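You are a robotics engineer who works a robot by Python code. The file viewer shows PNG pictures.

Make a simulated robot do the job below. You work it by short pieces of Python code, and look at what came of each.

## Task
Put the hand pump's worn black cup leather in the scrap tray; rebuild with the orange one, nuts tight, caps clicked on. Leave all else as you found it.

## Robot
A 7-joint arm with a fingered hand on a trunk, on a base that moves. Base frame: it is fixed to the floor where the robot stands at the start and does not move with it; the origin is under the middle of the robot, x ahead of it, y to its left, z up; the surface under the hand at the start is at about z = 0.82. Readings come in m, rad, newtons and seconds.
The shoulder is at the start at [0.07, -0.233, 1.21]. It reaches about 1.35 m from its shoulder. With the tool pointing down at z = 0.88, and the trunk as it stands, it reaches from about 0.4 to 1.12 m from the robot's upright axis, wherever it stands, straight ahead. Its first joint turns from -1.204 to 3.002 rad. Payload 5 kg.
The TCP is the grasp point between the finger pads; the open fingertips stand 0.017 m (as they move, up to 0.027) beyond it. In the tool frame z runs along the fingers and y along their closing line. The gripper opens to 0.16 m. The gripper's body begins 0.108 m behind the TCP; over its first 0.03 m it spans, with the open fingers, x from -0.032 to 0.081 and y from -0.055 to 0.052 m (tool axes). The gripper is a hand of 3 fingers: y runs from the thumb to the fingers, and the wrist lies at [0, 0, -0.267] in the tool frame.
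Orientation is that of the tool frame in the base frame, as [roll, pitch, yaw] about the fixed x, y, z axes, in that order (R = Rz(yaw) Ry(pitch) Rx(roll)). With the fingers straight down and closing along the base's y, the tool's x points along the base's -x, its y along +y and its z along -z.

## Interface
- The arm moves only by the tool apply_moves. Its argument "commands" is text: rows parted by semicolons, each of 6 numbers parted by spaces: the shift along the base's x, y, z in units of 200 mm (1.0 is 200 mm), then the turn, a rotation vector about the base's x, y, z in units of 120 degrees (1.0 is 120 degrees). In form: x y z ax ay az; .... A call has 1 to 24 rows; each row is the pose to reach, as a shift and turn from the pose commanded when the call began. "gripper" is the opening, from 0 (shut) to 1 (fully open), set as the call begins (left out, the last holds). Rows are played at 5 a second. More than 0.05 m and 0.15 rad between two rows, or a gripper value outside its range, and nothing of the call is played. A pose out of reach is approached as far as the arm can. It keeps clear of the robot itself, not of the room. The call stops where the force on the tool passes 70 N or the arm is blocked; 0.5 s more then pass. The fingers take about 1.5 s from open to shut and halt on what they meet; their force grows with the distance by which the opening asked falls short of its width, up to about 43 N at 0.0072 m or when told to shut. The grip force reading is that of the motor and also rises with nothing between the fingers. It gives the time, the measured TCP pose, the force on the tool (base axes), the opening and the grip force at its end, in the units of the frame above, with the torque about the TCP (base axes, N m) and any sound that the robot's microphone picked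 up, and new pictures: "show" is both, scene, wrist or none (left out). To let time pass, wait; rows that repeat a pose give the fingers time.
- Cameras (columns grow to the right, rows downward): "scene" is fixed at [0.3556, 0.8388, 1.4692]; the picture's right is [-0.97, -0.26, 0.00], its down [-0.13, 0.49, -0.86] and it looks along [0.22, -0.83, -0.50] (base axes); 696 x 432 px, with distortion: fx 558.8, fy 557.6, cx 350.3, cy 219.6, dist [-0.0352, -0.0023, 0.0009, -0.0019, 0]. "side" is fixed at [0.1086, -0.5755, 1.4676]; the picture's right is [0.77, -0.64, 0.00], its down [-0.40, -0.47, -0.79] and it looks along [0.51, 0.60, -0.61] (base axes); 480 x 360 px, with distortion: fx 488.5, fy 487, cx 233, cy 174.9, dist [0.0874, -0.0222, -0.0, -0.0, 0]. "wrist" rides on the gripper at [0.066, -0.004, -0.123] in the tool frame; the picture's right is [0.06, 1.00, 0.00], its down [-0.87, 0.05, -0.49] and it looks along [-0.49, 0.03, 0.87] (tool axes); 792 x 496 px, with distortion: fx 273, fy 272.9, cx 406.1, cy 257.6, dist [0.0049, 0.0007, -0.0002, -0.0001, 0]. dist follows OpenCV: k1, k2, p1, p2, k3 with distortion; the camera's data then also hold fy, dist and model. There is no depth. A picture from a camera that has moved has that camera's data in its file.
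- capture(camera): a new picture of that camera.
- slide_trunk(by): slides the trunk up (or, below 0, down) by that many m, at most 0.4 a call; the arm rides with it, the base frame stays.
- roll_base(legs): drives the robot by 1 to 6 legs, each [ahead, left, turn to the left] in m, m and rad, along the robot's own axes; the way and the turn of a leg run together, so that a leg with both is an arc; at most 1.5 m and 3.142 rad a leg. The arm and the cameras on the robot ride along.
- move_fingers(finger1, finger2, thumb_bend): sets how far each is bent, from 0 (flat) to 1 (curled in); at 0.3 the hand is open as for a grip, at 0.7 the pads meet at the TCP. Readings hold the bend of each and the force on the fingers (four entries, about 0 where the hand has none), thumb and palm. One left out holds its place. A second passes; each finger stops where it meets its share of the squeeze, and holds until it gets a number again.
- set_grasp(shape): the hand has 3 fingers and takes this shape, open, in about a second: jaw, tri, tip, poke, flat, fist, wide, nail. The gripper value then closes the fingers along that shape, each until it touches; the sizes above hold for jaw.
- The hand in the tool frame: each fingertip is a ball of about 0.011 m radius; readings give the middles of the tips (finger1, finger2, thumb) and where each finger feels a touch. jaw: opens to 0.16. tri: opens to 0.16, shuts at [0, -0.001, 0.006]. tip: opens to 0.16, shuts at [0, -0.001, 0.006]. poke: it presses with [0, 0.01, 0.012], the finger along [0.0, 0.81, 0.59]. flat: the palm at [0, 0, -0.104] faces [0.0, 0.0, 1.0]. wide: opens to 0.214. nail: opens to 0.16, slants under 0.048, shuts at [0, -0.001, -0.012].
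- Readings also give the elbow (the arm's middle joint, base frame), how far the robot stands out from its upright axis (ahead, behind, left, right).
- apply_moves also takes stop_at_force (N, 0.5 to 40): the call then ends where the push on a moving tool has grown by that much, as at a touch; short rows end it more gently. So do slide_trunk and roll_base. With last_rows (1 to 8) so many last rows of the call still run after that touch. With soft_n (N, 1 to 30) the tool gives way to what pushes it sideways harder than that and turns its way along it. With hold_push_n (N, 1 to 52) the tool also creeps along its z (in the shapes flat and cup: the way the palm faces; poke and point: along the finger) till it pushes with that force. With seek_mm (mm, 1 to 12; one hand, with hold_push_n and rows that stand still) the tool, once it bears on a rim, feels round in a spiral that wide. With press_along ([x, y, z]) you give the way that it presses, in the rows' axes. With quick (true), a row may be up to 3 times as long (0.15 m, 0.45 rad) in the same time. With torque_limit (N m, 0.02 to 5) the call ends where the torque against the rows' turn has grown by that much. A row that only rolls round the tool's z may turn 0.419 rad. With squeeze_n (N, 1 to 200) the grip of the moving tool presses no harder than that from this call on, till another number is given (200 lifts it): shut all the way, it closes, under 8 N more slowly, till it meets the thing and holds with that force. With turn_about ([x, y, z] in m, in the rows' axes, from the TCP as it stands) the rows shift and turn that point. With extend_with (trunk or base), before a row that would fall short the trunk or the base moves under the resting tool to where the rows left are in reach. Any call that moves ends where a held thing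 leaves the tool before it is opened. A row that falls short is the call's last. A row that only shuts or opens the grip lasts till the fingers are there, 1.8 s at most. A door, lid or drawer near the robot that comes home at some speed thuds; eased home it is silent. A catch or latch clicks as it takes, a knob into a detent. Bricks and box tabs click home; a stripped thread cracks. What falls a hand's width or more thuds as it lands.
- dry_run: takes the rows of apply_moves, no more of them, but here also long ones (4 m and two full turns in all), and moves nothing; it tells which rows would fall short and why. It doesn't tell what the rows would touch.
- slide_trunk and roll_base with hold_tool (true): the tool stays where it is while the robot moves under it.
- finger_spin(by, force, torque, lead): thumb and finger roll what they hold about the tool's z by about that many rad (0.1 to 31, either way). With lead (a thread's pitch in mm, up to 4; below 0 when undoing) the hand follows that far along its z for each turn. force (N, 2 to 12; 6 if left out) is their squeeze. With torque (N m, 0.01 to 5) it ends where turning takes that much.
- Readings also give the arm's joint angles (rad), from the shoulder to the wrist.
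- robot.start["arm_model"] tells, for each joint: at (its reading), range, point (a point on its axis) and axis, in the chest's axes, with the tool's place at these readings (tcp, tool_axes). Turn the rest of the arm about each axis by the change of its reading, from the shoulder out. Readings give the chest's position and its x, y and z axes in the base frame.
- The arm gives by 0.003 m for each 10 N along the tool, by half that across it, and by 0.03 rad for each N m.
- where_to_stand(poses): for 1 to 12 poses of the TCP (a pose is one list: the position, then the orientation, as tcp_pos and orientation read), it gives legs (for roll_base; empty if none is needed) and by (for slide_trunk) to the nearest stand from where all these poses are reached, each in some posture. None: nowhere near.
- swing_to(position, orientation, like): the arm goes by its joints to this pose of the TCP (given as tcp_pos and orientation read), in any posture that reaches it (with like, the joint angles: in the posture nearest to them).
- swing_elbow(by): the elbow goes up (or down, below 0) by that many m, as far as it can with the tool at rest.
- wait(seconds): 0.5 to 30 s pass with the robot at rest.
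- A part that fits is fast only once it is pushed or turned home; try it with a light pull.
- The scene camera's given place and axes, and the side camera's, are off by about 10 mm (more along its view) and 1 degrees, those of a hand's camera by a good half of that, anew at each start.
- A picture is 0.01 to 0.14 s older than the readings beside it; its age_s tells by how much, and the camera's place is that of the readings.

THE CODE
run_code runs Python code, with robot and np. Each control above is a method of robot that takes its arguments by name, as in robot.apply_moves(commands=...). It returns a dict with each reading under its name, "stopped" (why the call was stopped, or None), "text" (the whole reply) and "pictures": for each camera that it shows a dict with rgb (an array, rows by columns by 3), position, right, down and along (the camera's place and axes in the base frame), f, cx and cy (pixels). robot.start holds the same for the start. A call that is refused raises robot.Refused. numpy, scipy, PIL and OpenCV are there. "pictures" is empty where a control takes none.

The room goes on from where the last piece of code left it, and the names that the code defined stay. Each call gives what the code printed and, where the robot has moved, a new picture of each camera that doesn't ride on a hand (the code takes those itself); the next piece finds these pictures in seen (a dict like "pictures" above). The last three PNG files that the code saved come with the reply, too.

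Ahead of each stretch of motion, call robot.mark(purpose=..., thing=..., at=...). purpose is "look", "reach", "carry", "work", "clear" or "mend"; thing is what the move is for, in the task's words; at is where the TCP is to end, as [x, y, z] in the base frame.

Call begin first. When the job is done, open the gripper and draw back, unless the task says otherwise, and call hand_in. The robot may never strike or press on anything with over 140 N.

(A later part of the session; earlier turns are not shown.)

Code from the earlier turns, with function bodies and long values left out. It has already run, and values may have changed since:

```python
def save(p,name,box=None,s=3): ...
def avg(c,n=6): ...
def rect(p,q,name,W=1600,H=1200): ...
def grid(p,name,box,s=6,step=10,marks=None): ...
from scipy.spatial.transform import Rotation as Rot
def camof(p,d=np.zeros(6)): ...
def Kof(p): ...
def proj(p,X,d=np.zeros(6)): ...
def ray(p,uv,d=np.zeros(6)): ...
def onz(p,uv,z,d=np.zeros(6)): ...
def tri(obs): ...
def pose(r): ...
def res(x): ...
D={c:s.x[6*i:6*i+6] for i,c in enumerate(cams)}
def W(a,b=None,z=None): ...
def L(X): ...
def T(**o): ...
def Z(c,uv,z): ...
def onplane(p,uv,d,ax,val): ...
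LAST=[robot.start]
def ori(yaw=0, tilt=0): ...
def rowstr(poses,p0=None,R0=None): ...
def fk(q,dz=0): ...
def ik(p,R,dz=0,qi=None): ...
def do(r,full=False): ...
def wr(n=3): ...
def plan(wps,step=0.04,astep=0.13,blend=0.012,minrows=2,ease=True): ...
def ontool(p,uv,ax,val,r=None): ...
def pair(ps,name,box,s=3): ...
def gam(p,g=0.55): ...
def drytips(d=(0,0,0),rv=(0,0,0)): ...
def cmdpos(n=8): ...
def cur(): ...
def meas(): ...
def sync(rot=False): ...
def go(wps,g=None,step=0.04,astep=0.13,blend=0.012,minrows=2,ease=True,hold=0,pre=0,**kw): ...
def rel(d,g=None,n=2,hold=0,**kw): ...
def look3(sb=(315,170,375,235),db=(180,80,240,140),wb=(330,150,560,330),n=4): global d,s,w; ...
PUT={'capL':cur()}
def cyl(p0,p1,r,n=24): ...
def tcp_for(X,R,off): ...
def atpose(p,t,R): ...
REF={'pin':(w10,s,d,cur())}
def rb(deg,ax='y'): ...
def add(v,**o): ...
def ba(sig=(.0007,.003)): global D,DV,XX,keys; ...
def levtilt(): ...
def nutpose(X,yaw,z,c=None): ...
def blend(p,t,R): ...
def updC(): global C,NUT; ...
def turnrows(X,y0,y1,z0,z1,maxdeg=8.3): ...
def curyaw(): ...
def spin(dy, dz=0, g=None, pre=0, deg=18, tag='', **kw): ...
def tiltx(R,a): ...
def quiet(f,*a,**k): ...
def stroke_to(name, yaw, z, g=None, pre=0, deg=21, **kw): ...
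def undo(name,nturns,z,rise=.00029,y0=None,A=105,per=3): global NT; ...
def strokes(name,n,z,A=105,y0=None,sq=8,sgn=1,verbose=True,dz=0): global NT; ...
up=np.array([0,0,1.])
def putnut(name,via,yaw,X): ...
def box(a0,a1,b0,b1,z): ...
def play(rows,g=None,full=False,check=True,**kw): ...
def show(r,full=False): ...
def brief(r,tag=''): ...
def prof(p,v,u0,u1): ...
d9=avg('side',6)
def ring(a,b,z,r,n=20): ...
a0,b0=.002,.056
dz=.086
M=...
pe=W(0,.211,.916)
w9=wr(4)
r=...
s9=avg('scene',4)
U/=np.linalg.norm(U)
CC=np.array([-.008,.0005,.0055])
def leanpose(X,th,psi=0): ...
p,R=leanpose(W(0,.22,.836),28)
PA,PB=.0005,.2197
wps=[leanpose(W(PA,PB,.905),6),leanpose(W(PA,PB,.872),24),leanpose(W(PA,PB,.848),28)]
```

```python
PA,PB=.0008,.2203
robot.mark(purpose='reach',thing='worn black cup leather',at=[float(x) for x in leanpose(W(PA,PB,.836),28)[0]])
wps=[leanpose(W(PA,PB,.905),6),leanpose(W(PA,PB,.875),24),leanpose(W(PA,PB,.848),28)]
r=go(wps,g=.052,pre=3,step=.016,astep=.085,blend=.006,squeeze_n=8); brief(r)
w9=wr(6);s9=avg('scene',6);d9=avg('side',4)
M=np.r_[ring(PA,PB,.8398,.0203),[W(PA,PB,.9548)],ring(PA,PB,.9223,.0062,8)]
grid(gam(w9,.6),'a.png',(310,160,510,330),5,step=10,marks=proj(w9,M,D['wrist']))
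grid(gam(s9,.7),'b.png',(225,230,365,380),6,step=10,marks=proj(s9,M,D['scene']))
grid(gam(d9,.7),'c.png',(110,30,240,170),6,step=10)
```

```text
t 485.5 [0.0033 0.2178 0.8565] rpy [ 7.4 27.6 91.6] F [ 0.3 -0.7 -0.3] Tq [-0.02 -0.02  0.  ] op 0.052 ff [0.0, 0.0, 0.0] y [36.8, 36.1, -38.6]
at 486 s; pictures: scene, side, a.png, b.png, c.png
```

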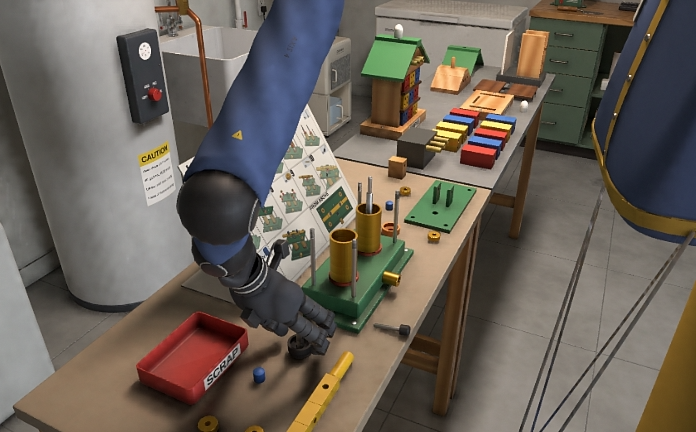

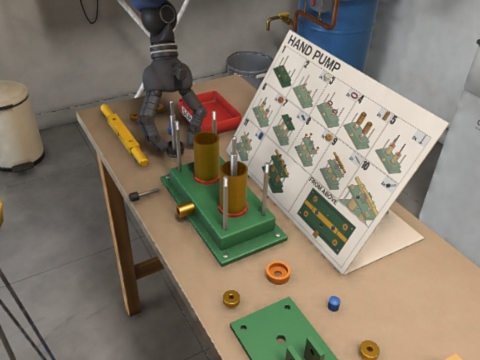

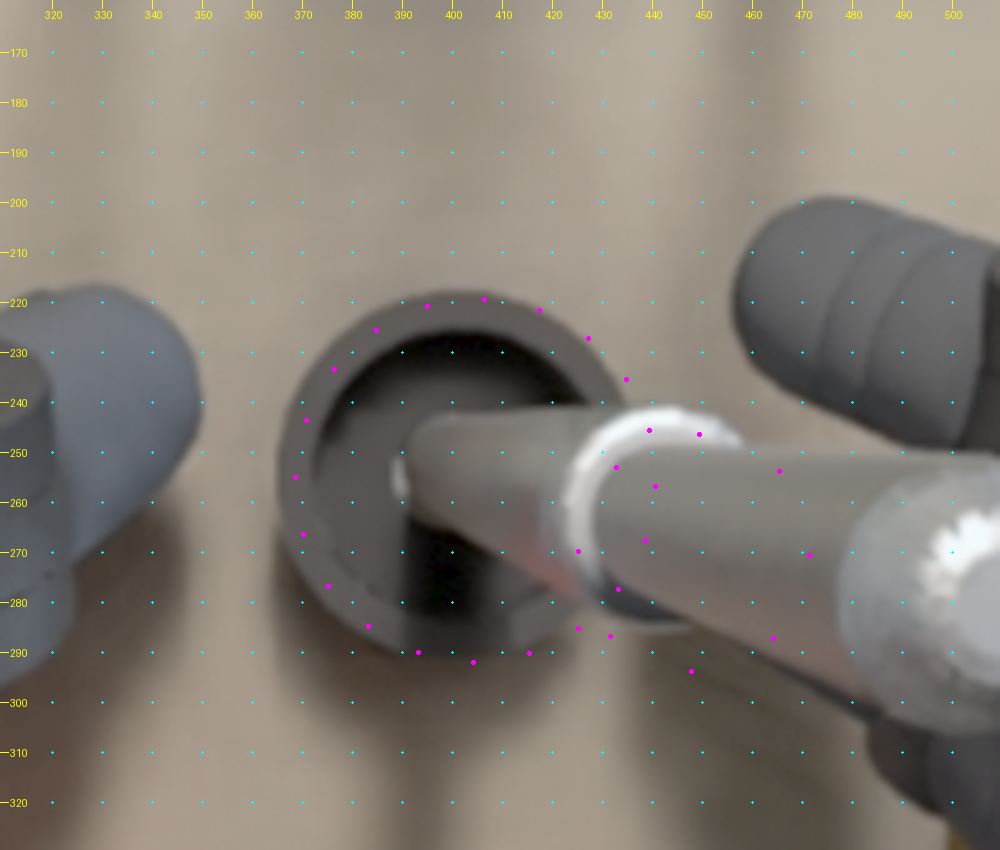

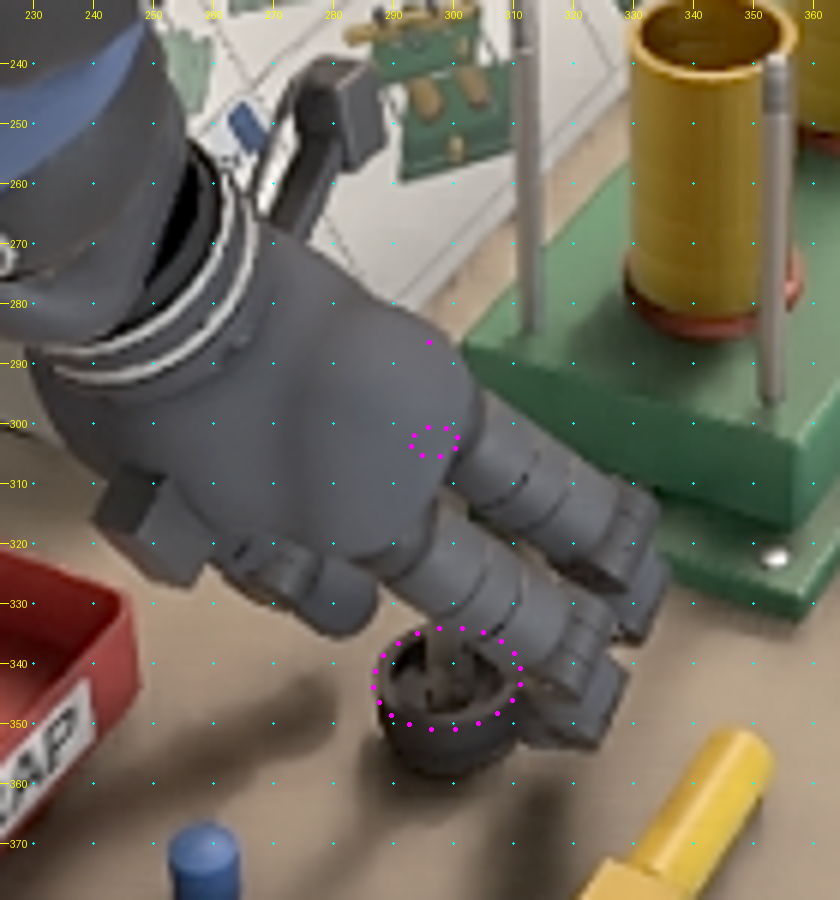

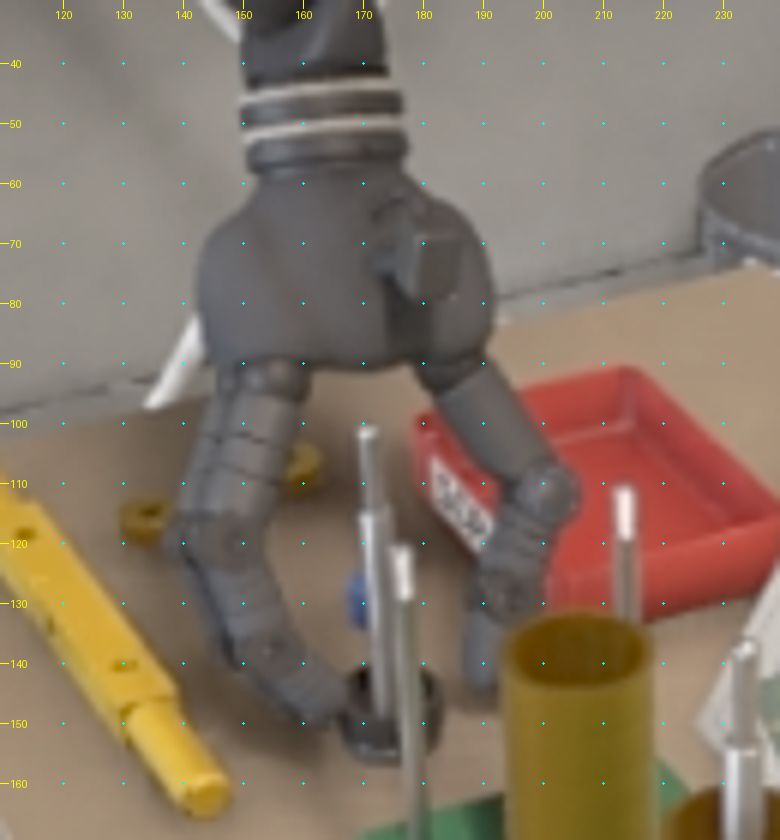

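```python
t0=np.array(robot.start['tcp_pos']);R0=Rot.from_euler('xyz',robot.start['orientation']).as_matrix()
pw0=robot.start['pictures']['wrist']
PT=dict(pw0);PT['position']=R0.T@(np.array(pw0['position'])-t0)
for k in ('right','down','along'): PT[k]=R0.T@np.array(pw0[k])
print(PT['position'],PT['right'],PT['down'],PT['along'])
def intool(uv,X0,n=(0,0,1)):
    # where pixel rays meet the plane through X0 (or z=X0) with normal n, all in the tool frame
    c,v=ray(PT,uv,D['wrist']);n=np.array(n,float)
    X0=np.array([0,0,X0]) if np.isscalar(X0) else np.array(X0)
    o=c+v*(((X0-c)@n)/(v@n))[:,None];return o[0] if len(o)==1 else o
def ptool(X): return proj(PT,X,D['wrist'])
print(intool([[476,218.5],[324,241]],.006))
p,R=cur();n=R.T@up
e=intool([[365,254],[401.5,217.7],[401,291.3],[401.3,254.5]],R.T@(W(0,0,.8398)-p),n)
print(e,[L(p+R@x) for x in e],L(p))
```

```text
[ 0.0667 -0.0029 -0.1253] [0.0638 0.998  0.0009] [-0.8691  0.056  -0.4915] [-0.4905  0.0306  0.871 ]
[[ 0.0159  0.0355  0.006 ]
 [-0.0019 -0.0411  0.006 ]]
[[-0.0109 -0.0204  0.0106]
 [ 0.0072 -0.0014  0.0224]
 [-0.0299  0.0008  0.0035]
 [-0.0112 -0.0003  0.013 ]] [array([0.0209, 0.22  , 0.8398]), array([0.0012, 0.199 , 0.8398]), array([0.0001, 0.2407, 0.8398]), array([0.0006, 0.2197, 0.8398])] [0.0021 0.2157 0.8564]
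at 486 s; pictures: none, as the robot has not moved
```

```python
acc=[]
for k,v in REF.items():
    try:
        pic=v[0];rr=[x for x in v if isinstance(x,dict) and 'tcp_pos' in x][0];t,Rm=pose(rr)
        acc.append(Rm.T@(np.array(pic['position'])-t));print(k,acc[-1].round(4))
    except Exception as ex: pass
PT['position']=np.median(acc,0);print(PT['position'])
PA,PB=.0012,.2196
r=go([leanpose(W(PA,PB,.8358),28)],step=.004,stop_at_force=3); brief(r)
w9=wr(6)
grid(gam(w9,.6),'a.png',(310,160,510,330),5,step=10)
```

```text
FL [ 0.0658 -0.0037 -0.1258]
FR [ 0.0654 -0.0058 -0.1229]
NR [ 0.0646 -0.0049 -0.1239]
plate_home [ 0.0642 -0.0048 -0.1237]
plate_12 [ 0.063  -0.0049 -0.1243]
plate_30 [ 0.067  -0.0046 -0.1242]
plate_76 [ 0.068  -0.0046 -0.1243]
plate_table [ 0.0653 -0.0029 -0.1233]
plate_above [ 0.0654 -0.0042 -0.1239]
open [ 0.0666 -0.005  -0.1255]
piston_mouth [ 0.0657 -0.0058 -0.1222]
piston_out [ 0.0662 -0.0043 -0.1243]
piston_table [ 0.0658 -0.0045 -0.1238]
[ 0.0657 -0.0046 -0.1239]
 t 486.8 [0.002  0.215  0.8454] rpy [ 7.4 27.5 91.7] F [ 0.4 -0.9  0.3] Tq [-0.05 -0.02  0.01] op 0.052 ff [0.0, 0.0, 0.0] y [36.8, 36.1, -38.6]
at 487 s; pictures: scene, side, a.png
```

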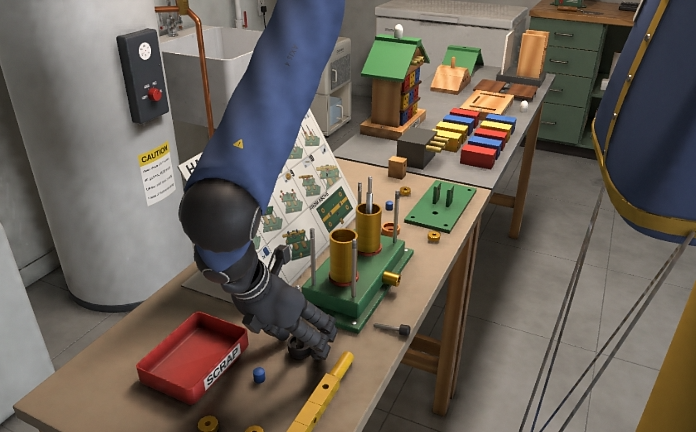

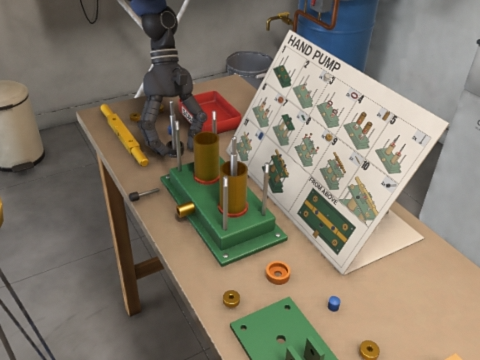

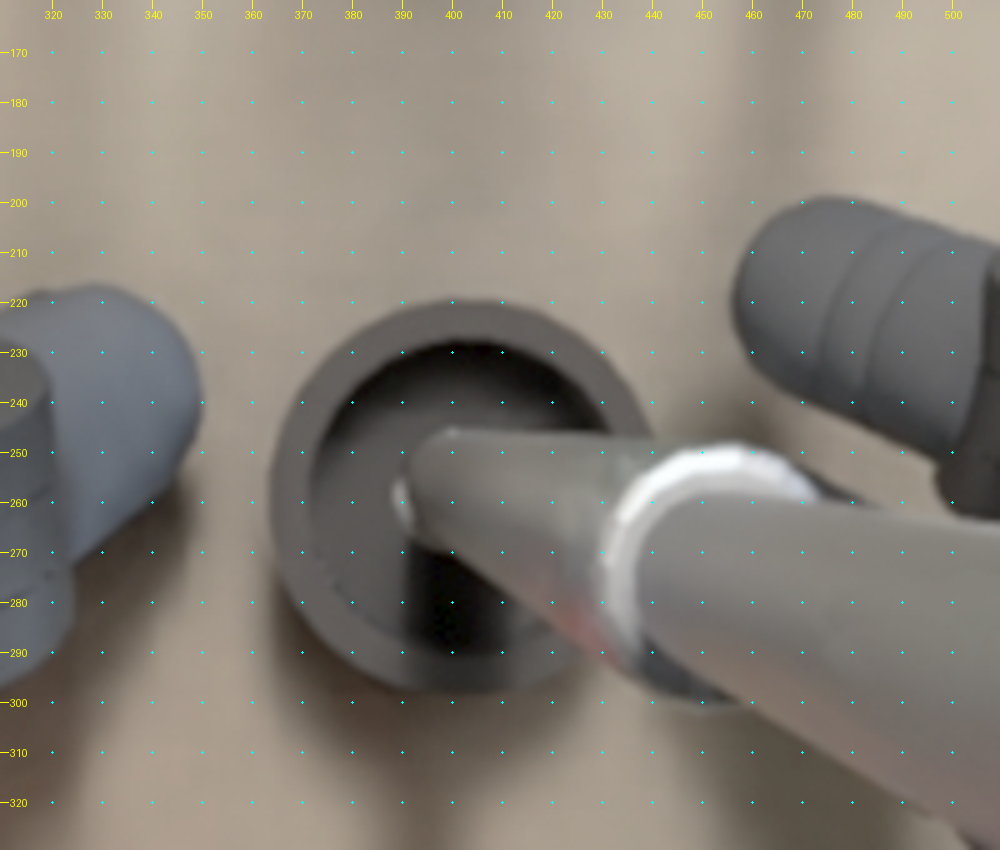

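```python
p,R=cur();n=R.T@up
def tring(Cc,n,r,k=24):
    n=np.array(n,float);n/=np.linalg.norm(n);u=np.cross(n,[0,1,0]);u/=np.linalg.norm(u);v=np.cross(n,u)
    th=np.linspace(0,2*np.pi,k,endpoint=False);return Cc+r*(np.outer(np.cos(th),u)+np.outer(np.sin(th),v))
M=ptool(tring(CC+n*.004,n,.0203));print(M.mean(0),(M.max(0)-M.min(0))/2)
grid(gam(w9,.6),'a.png',(310,180,510,330),5,step=10,marks=np.r_[M,ptool([[0,-.041,.005],[-.015,.0365,.006],[.015,.0365,.006]])])
print(L(p),intool([402.6,259],CC+n*.004,n)-n*.004)
```

```text
[406.7062 256.437 ] [38.933  39.2557]
[0.0025 0.215  0.8442] [-0.0091 -0.0017  0.0047]
at 487 s; pictures: a.png
```

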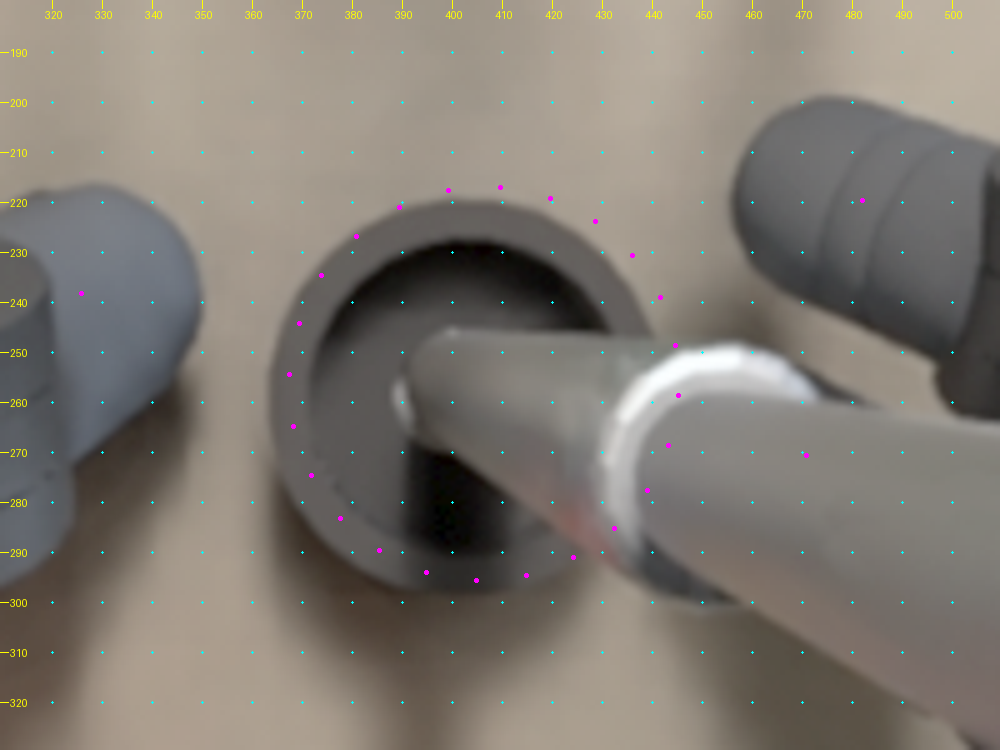

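```python
d=R@np.array([-.0011,-.002,-.0008]);d[2]=0
r=play([(p+d,R)]*2,g=.047); brief(r)
r=do(robot.move_fingers(finger2=.63,thumb_bend=.63)); brief(r); print(r['bend'])
wa=wr(6)
grid(gam(wa,.6),'a.png',(310,180,510,330),5,step=10,marks=M)
```

```text
t 487.7 [0.0036 0.2162 0.844 ] rpy [ 7.4 27.5 91.7] F [ 0.  -0.1 -0.3] Tq [-0.   -0.03 -0.03] op 0.048 ff [0.0, 0.0, 0.0] y [33.6, 33.4, -34.7]  
    mean force: [-0.08, 0.0, 0.04]
    touch: [-, [-0.0142, 0.0212, 0.0068], [-0.0018, -0.0159, 0.0059]]
 t 488.9 [0.0036 0.2162 0.844 ] rpy [ 7.4 27.5 91.8] F [ 0.  -0.1 -0.2] Tq [-0.04  0.   -0.01] op 0.047 ff [0.0, 3.9, 4.1] y [33.6, 29.8, -25.9]  
[0.58, 0.6, 0.63]
at 489 s; pictures: scene, side, a.png
```

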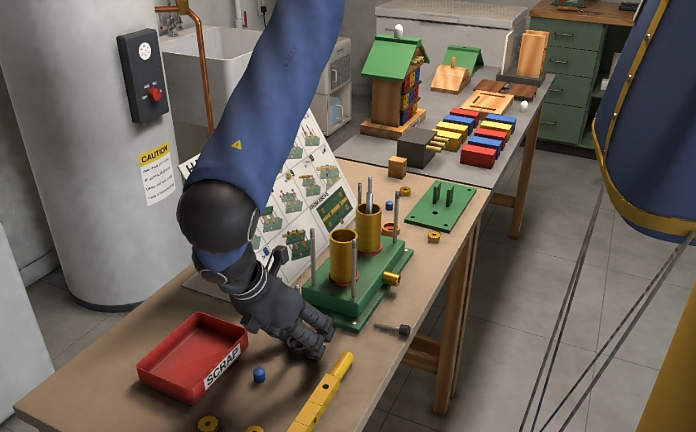

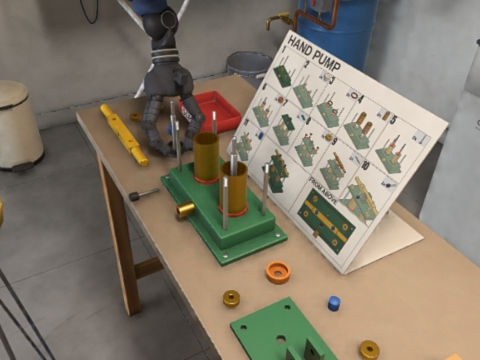

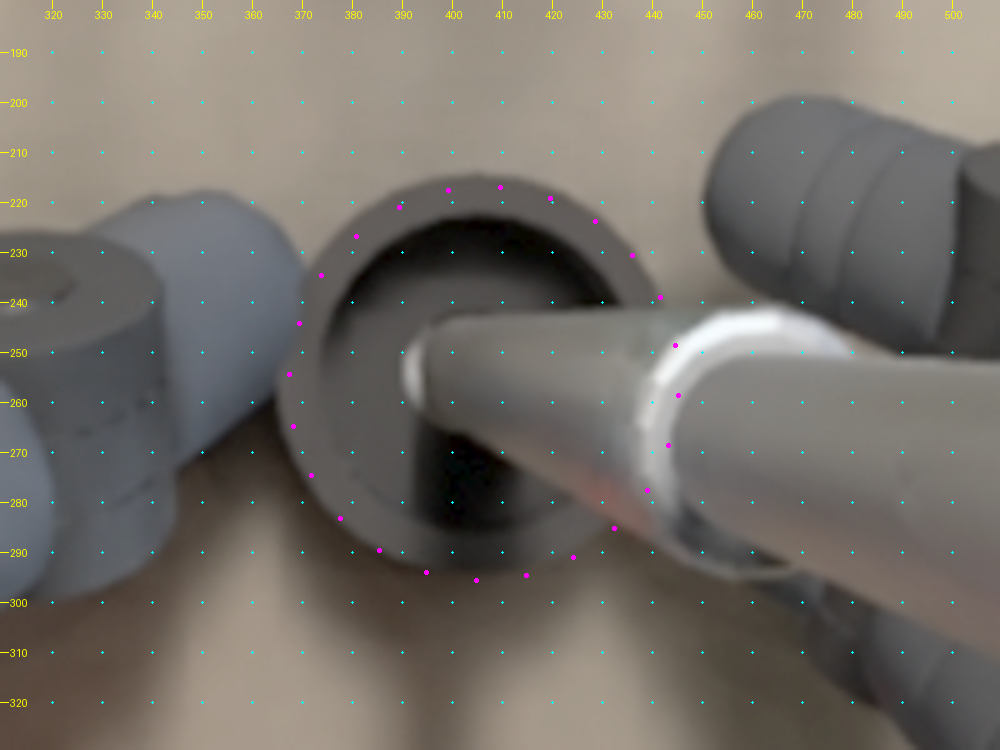

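```python
PT['position']=PT['position']+np.array([0,.0015,0])
robot.mark(purpose='carry',thing='worn black cup leather',at=[float(x) for x in W(.1375,.311,.84)])
p,R=cur()
r=go([(p+up*.025,R)],step=.006,ease=False); brief(r)
wb=wr(6);s9=avg('scene',6);d9=avg('side',4)
pair([gam(wa,.6),gam(wb,.6)],'a.png',(340,200,490,320),5)
grid(gam(s9,.7),'b.png',(255,270,345,380),8,step=10)
grid(gam(d9,.7),'c.png',(130,70,220,170),8,step=10)
```

```text
touch: [-, [-0.0137, 0.0219, 0.007], [-0.0019, -0.0159, 0.0048]]
 t 490.3 [0.0041 0.2165 0.8678] rpy [ 7.4 27.5 91.8] F [-0.  -0.3 -0.1] Tq [ 0.02 -0.01  0.  ] op 0.046 ff [0.1, 4.2, 4.1] y [33.6, 29.8, -24.5]
at 490 s; pictures: scene, side, a.png, b.png, c.png
```

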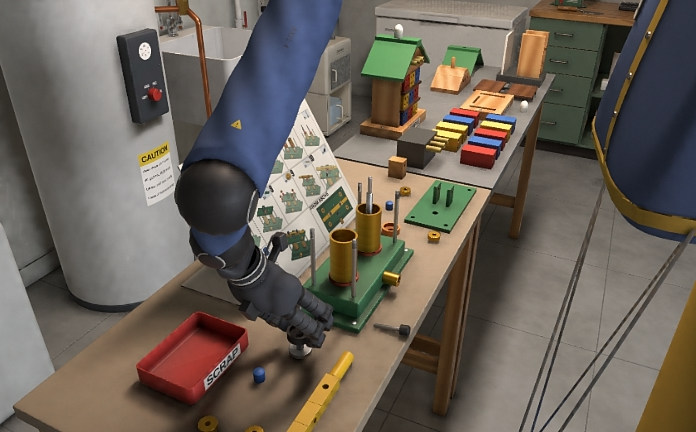

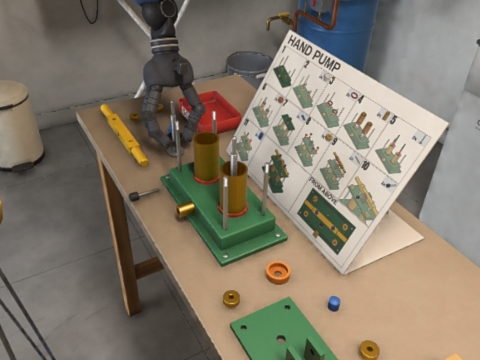

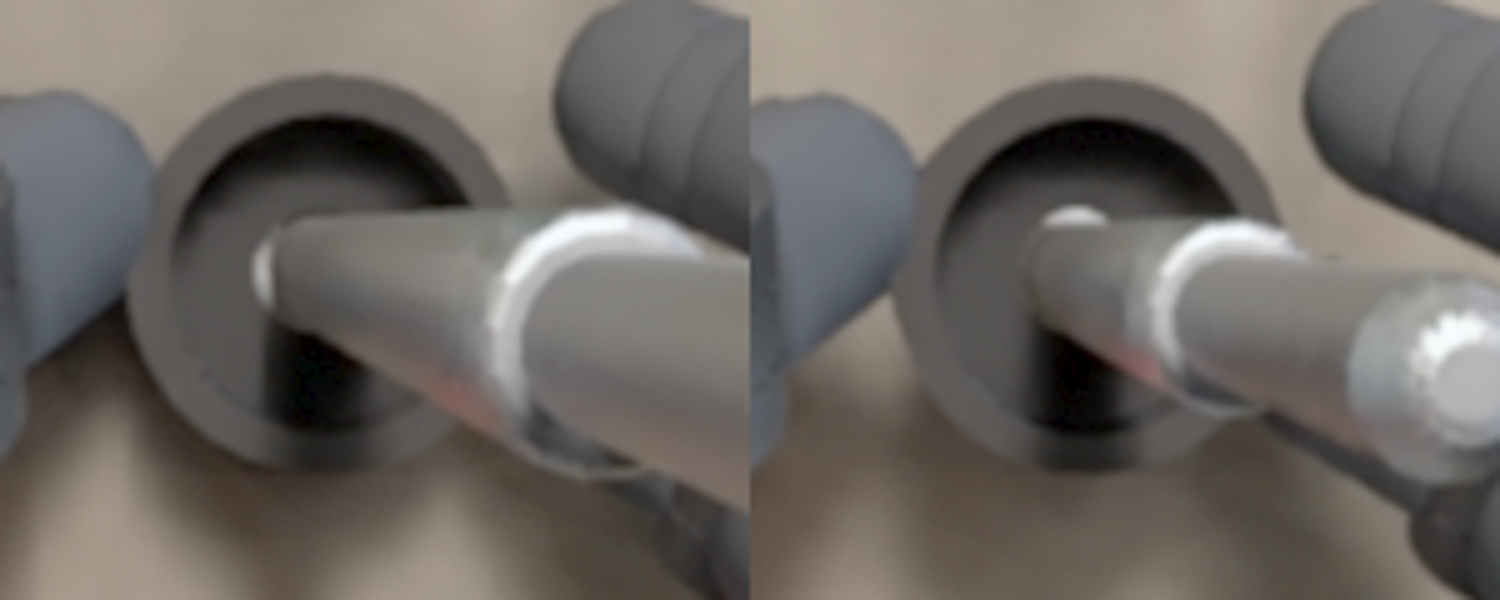

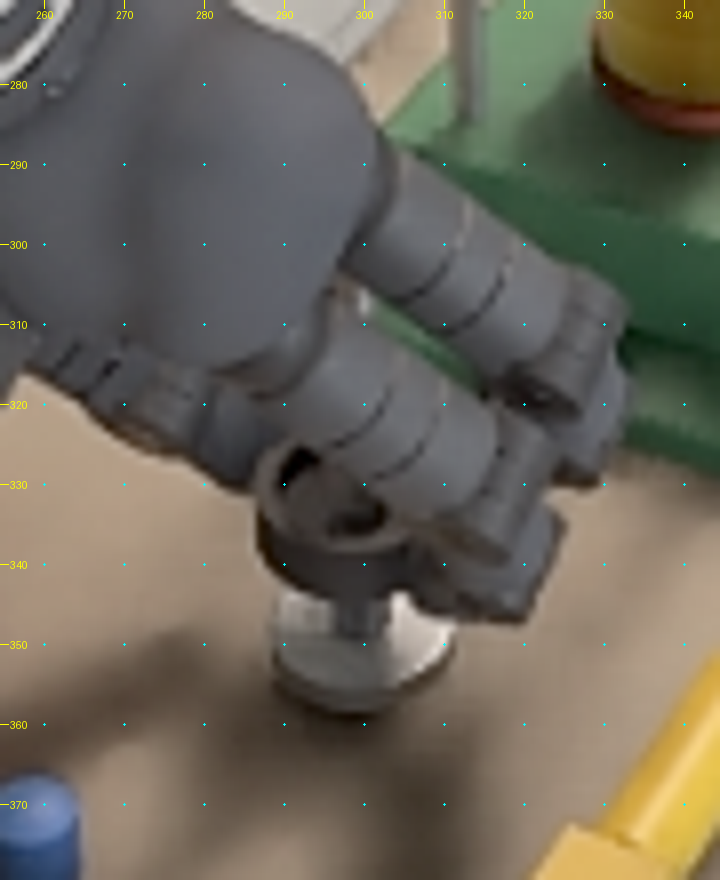

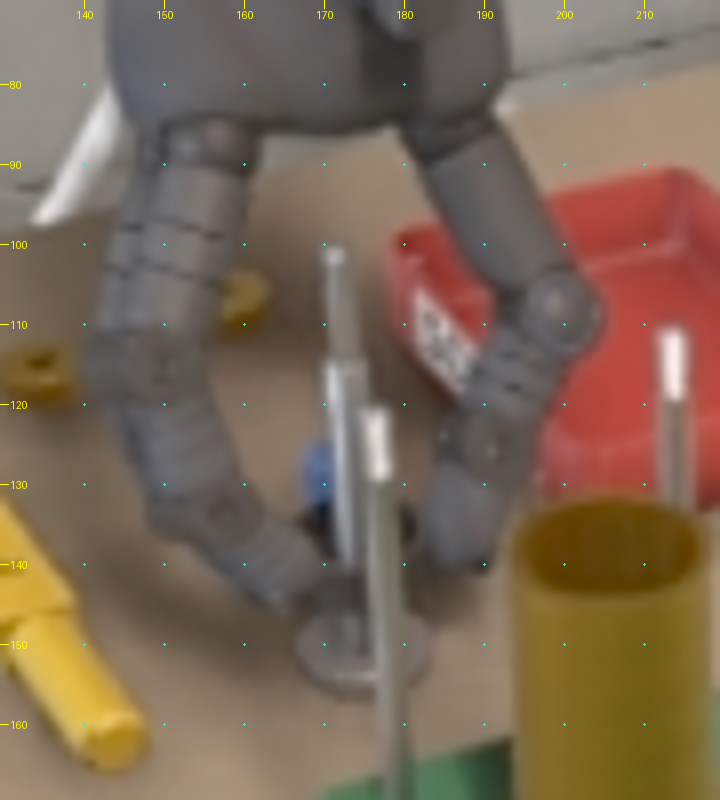

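```python
p,R=cur()
r=go([(p+up*.118,R)],step=.010,ease=False); brief(r)
wc=wr(6);s9=avg('scene',6);d9=avg('side',4)
pair([gam(wb,.6),gam(wc,.6)],'a.png',(340,200,490,320),5)
grid(gam(s9,.7),'b.png',(245,220,345,380),6,step=10)
grid(gam(d9,.7),'c.png',(130,40,220,170),7,step=10)
```

```text
touch: [-, [-0.0139, 0.0219, 0.0069], [-0.0013, -0.0146, 0.0045]]
 t 493.1 [0.0069 0.2157 0.9882] rpy [ 7.4 27.5 91.7] F [-0.6 -0.1 -0.3] Tq [0.06 0.02 0.03] op 0.0459 ff [0.0, 4.2, 4.1] y [33.6, 29.8, -24.5]
at 493 s; pictures: scene, side, a.png, b.png, c.png
```

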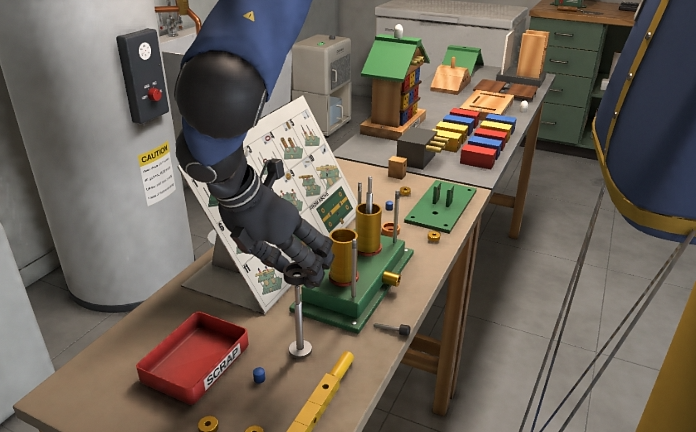

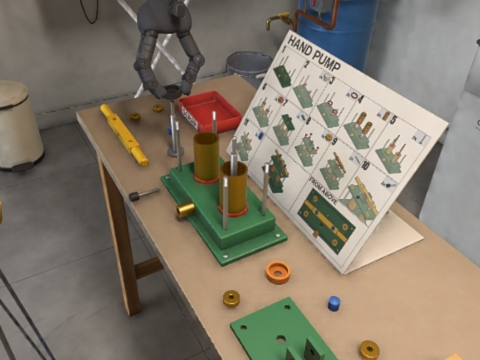

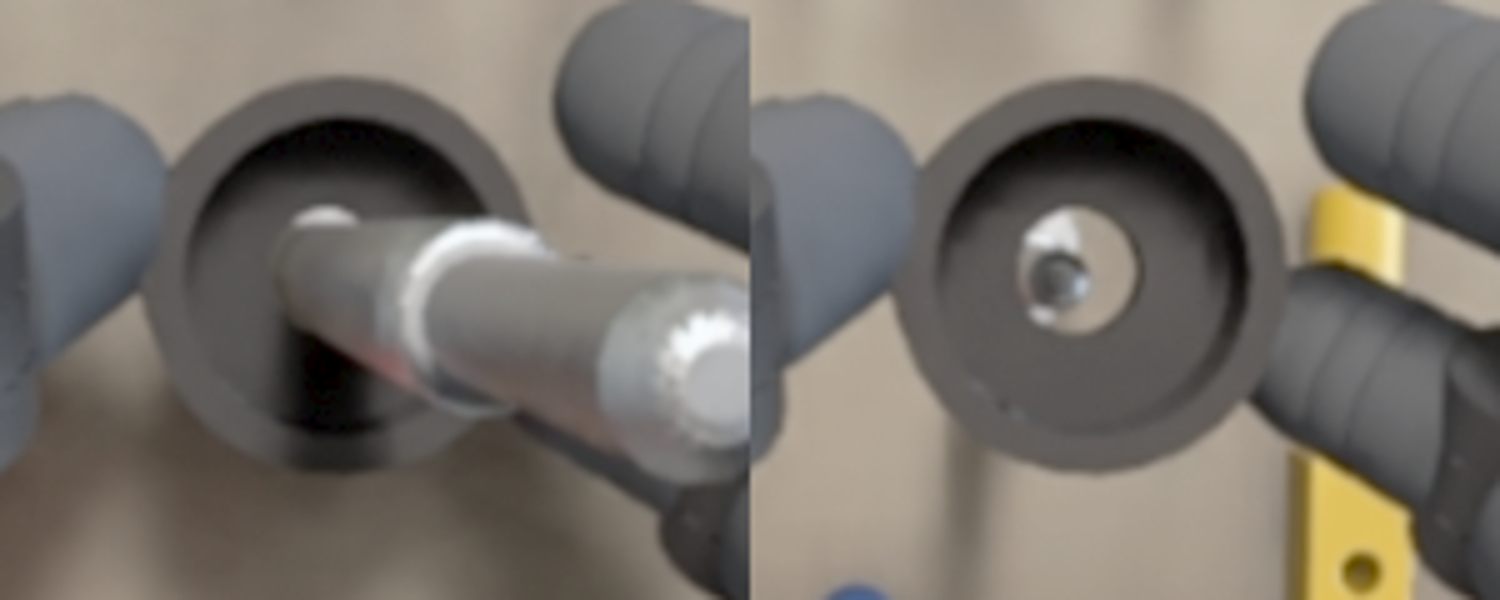

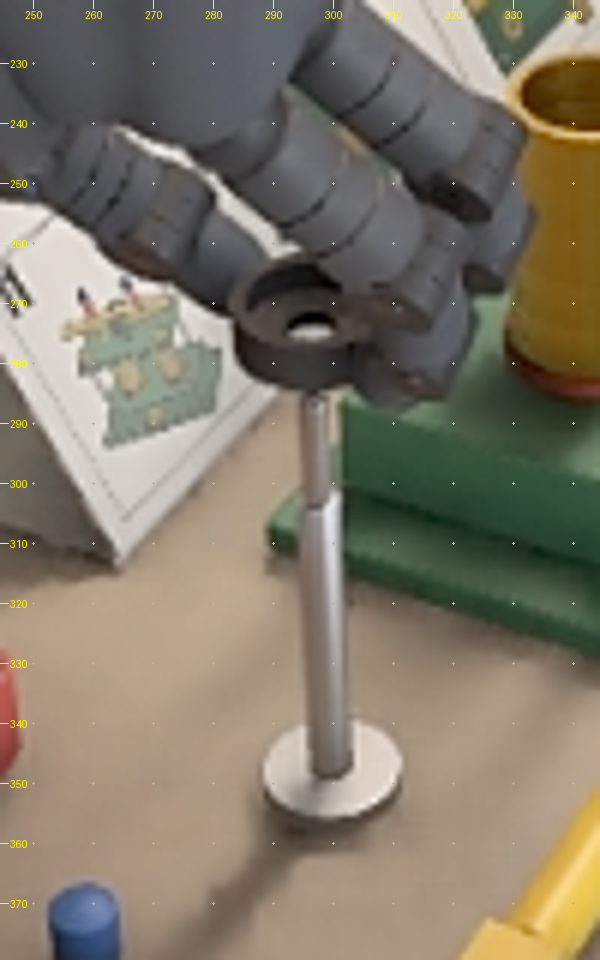

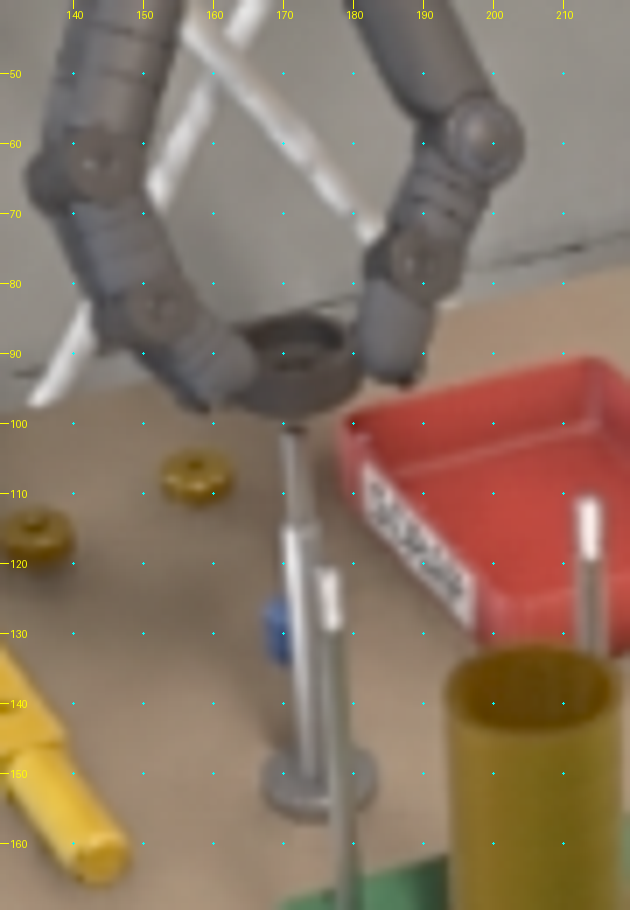

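```python
p,R=cur();X0=p+R@CC;print(L(X0))
pe=leanpose(W(.1375,.306,.838),28,-76)
robot.mark(purpose='carry',thing='worn black cup leather',at=[float(x) for x in pe[0]])
wps=[leanpose(W(.04,.25,.99),28,-15),leanpose(W(.125,.30,.95),28,-65),leanpose(W(.1375,.306,.89),28,-76),leanpose(W(.1375,.306,.862),28,-76)]
r=go(wps,step=.026,blend=.012); brief(r)
wd=wr(4);s9=avg('scene',4)
save(gam(wd,.7),'a.png',None,1.5)
grid(gam(s9,.7),'b.png',(100,250,320,420),5,step=10)
```

```text
[0.0032 0.2209 0.9788]
    touch: [-, [-0.014, 0.0217, 0.0064], [-0.0015, -0.0148, 0.0048]]
 t 497.2 [0.1339 0.3046 0.8711] rpy [ 7.4 27.4 15.7] F [-0.4 -0.1  0.5] Tq [-0.03 -0.02 -0.01] op 0.0459 ff [0.0, 4.0, 4.0] y [33.6, 29.8, -24.5]
at 497 s; pictures: scene, side, a.png, b.png
```

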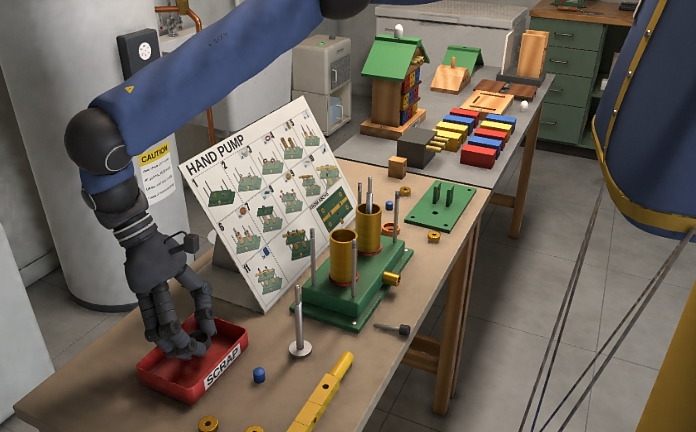

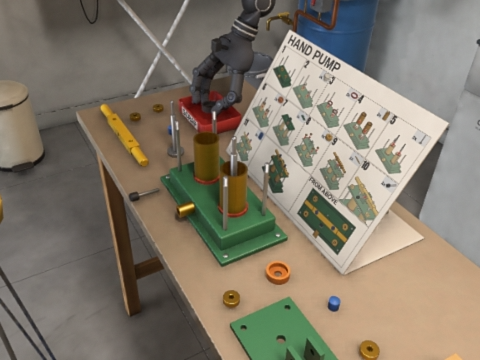

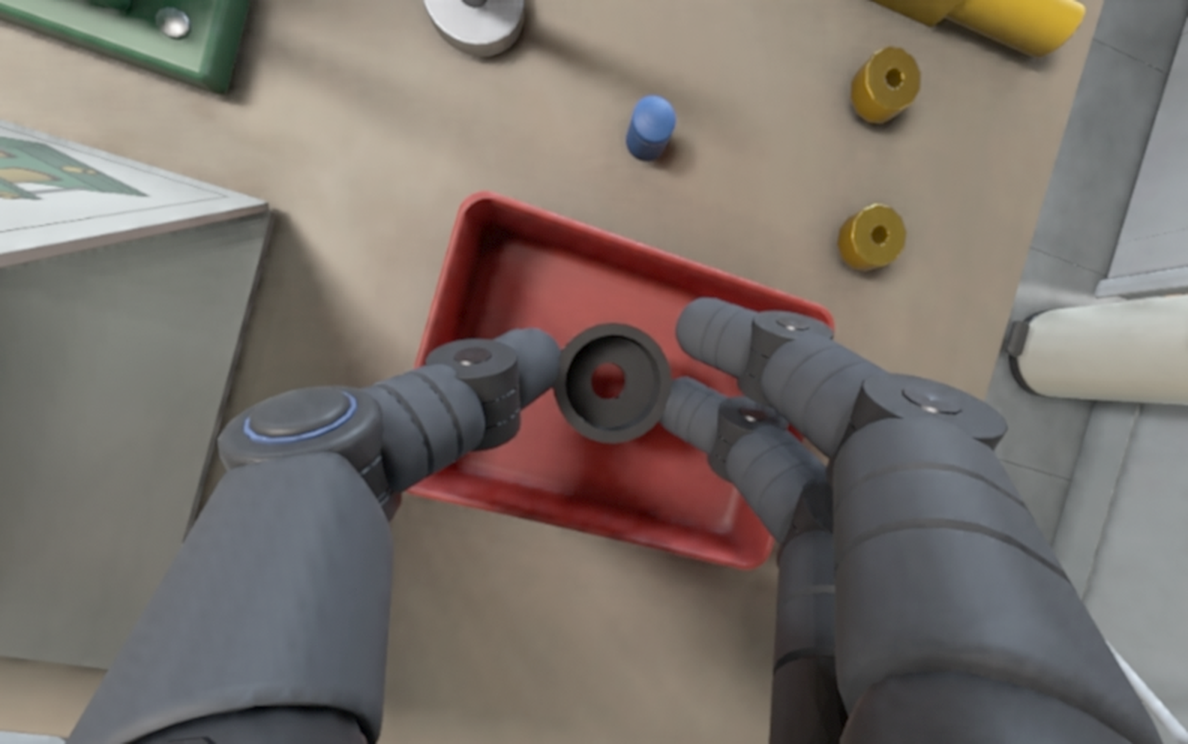

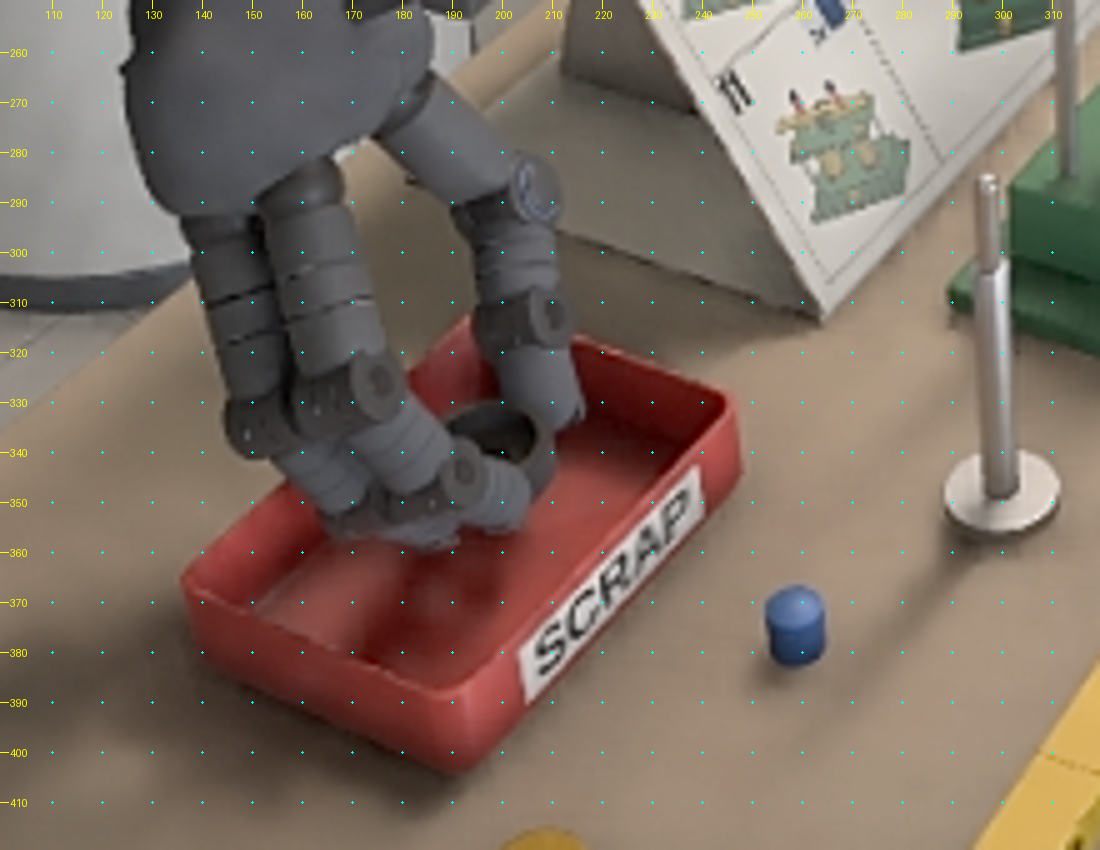

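```python
r=go([leanpose(W(.1375,.306,.8378),28,-76)],step=.005,ease=False,stop_at_force=2); brief(r)
p,R=cur()
robot.mark(purpose='clear',thing='worn black cup leather',at=[float(x) for x in p+up*.05])
r=go([(p+up*.05,R)],g=.049,pre=3,step=.02,ease=False); brief(r)
wd=wr(4);s9=avg('scene',4)
save(gam(wd,.7),'a.png',None,1.5)
grid(gam(s9,.7),'b.png',(100,250,320,420),5,step=10)
```

```text
touch: [-, [-0.0139, 0.0226, 0.0075], [-0.0022, -0.0151, 0.0053]]
    stopped in row 5: the force on the tool changed by as much as was asked; the commanded pose now lies on the row's line, as far along as the tool got
    cmd [0.1334 0.3036 0.8475]
 t 499.1 [0.1338 0.3048 0.8486] rpy [ 7.4 27.4 15.7] F [ 0.4 -0.4 -0.1] Tq [0.02 0.01 0.01] op 0.0458 ff [0.0, 3.9, 3.8] y [33.6, 31.6, -24.5] stopped in row 5: the force on the tool changed by as much as was asked; the commanded pose now lies on the row's line, as far along as the tool got 
 t 501.5 [0.1342 0.3038 0.8996] rpy [ 7.4 27.3 15.6] F [-0.  -0.5 -0.5] Tq [ 0.01  0.01 -0.02] op 0.0489 ff [0.1, 0.0, 0.0] y [34.6, 34.4, -36.2]
at 502 s; pictures: scene, side, a.png, b.png
```

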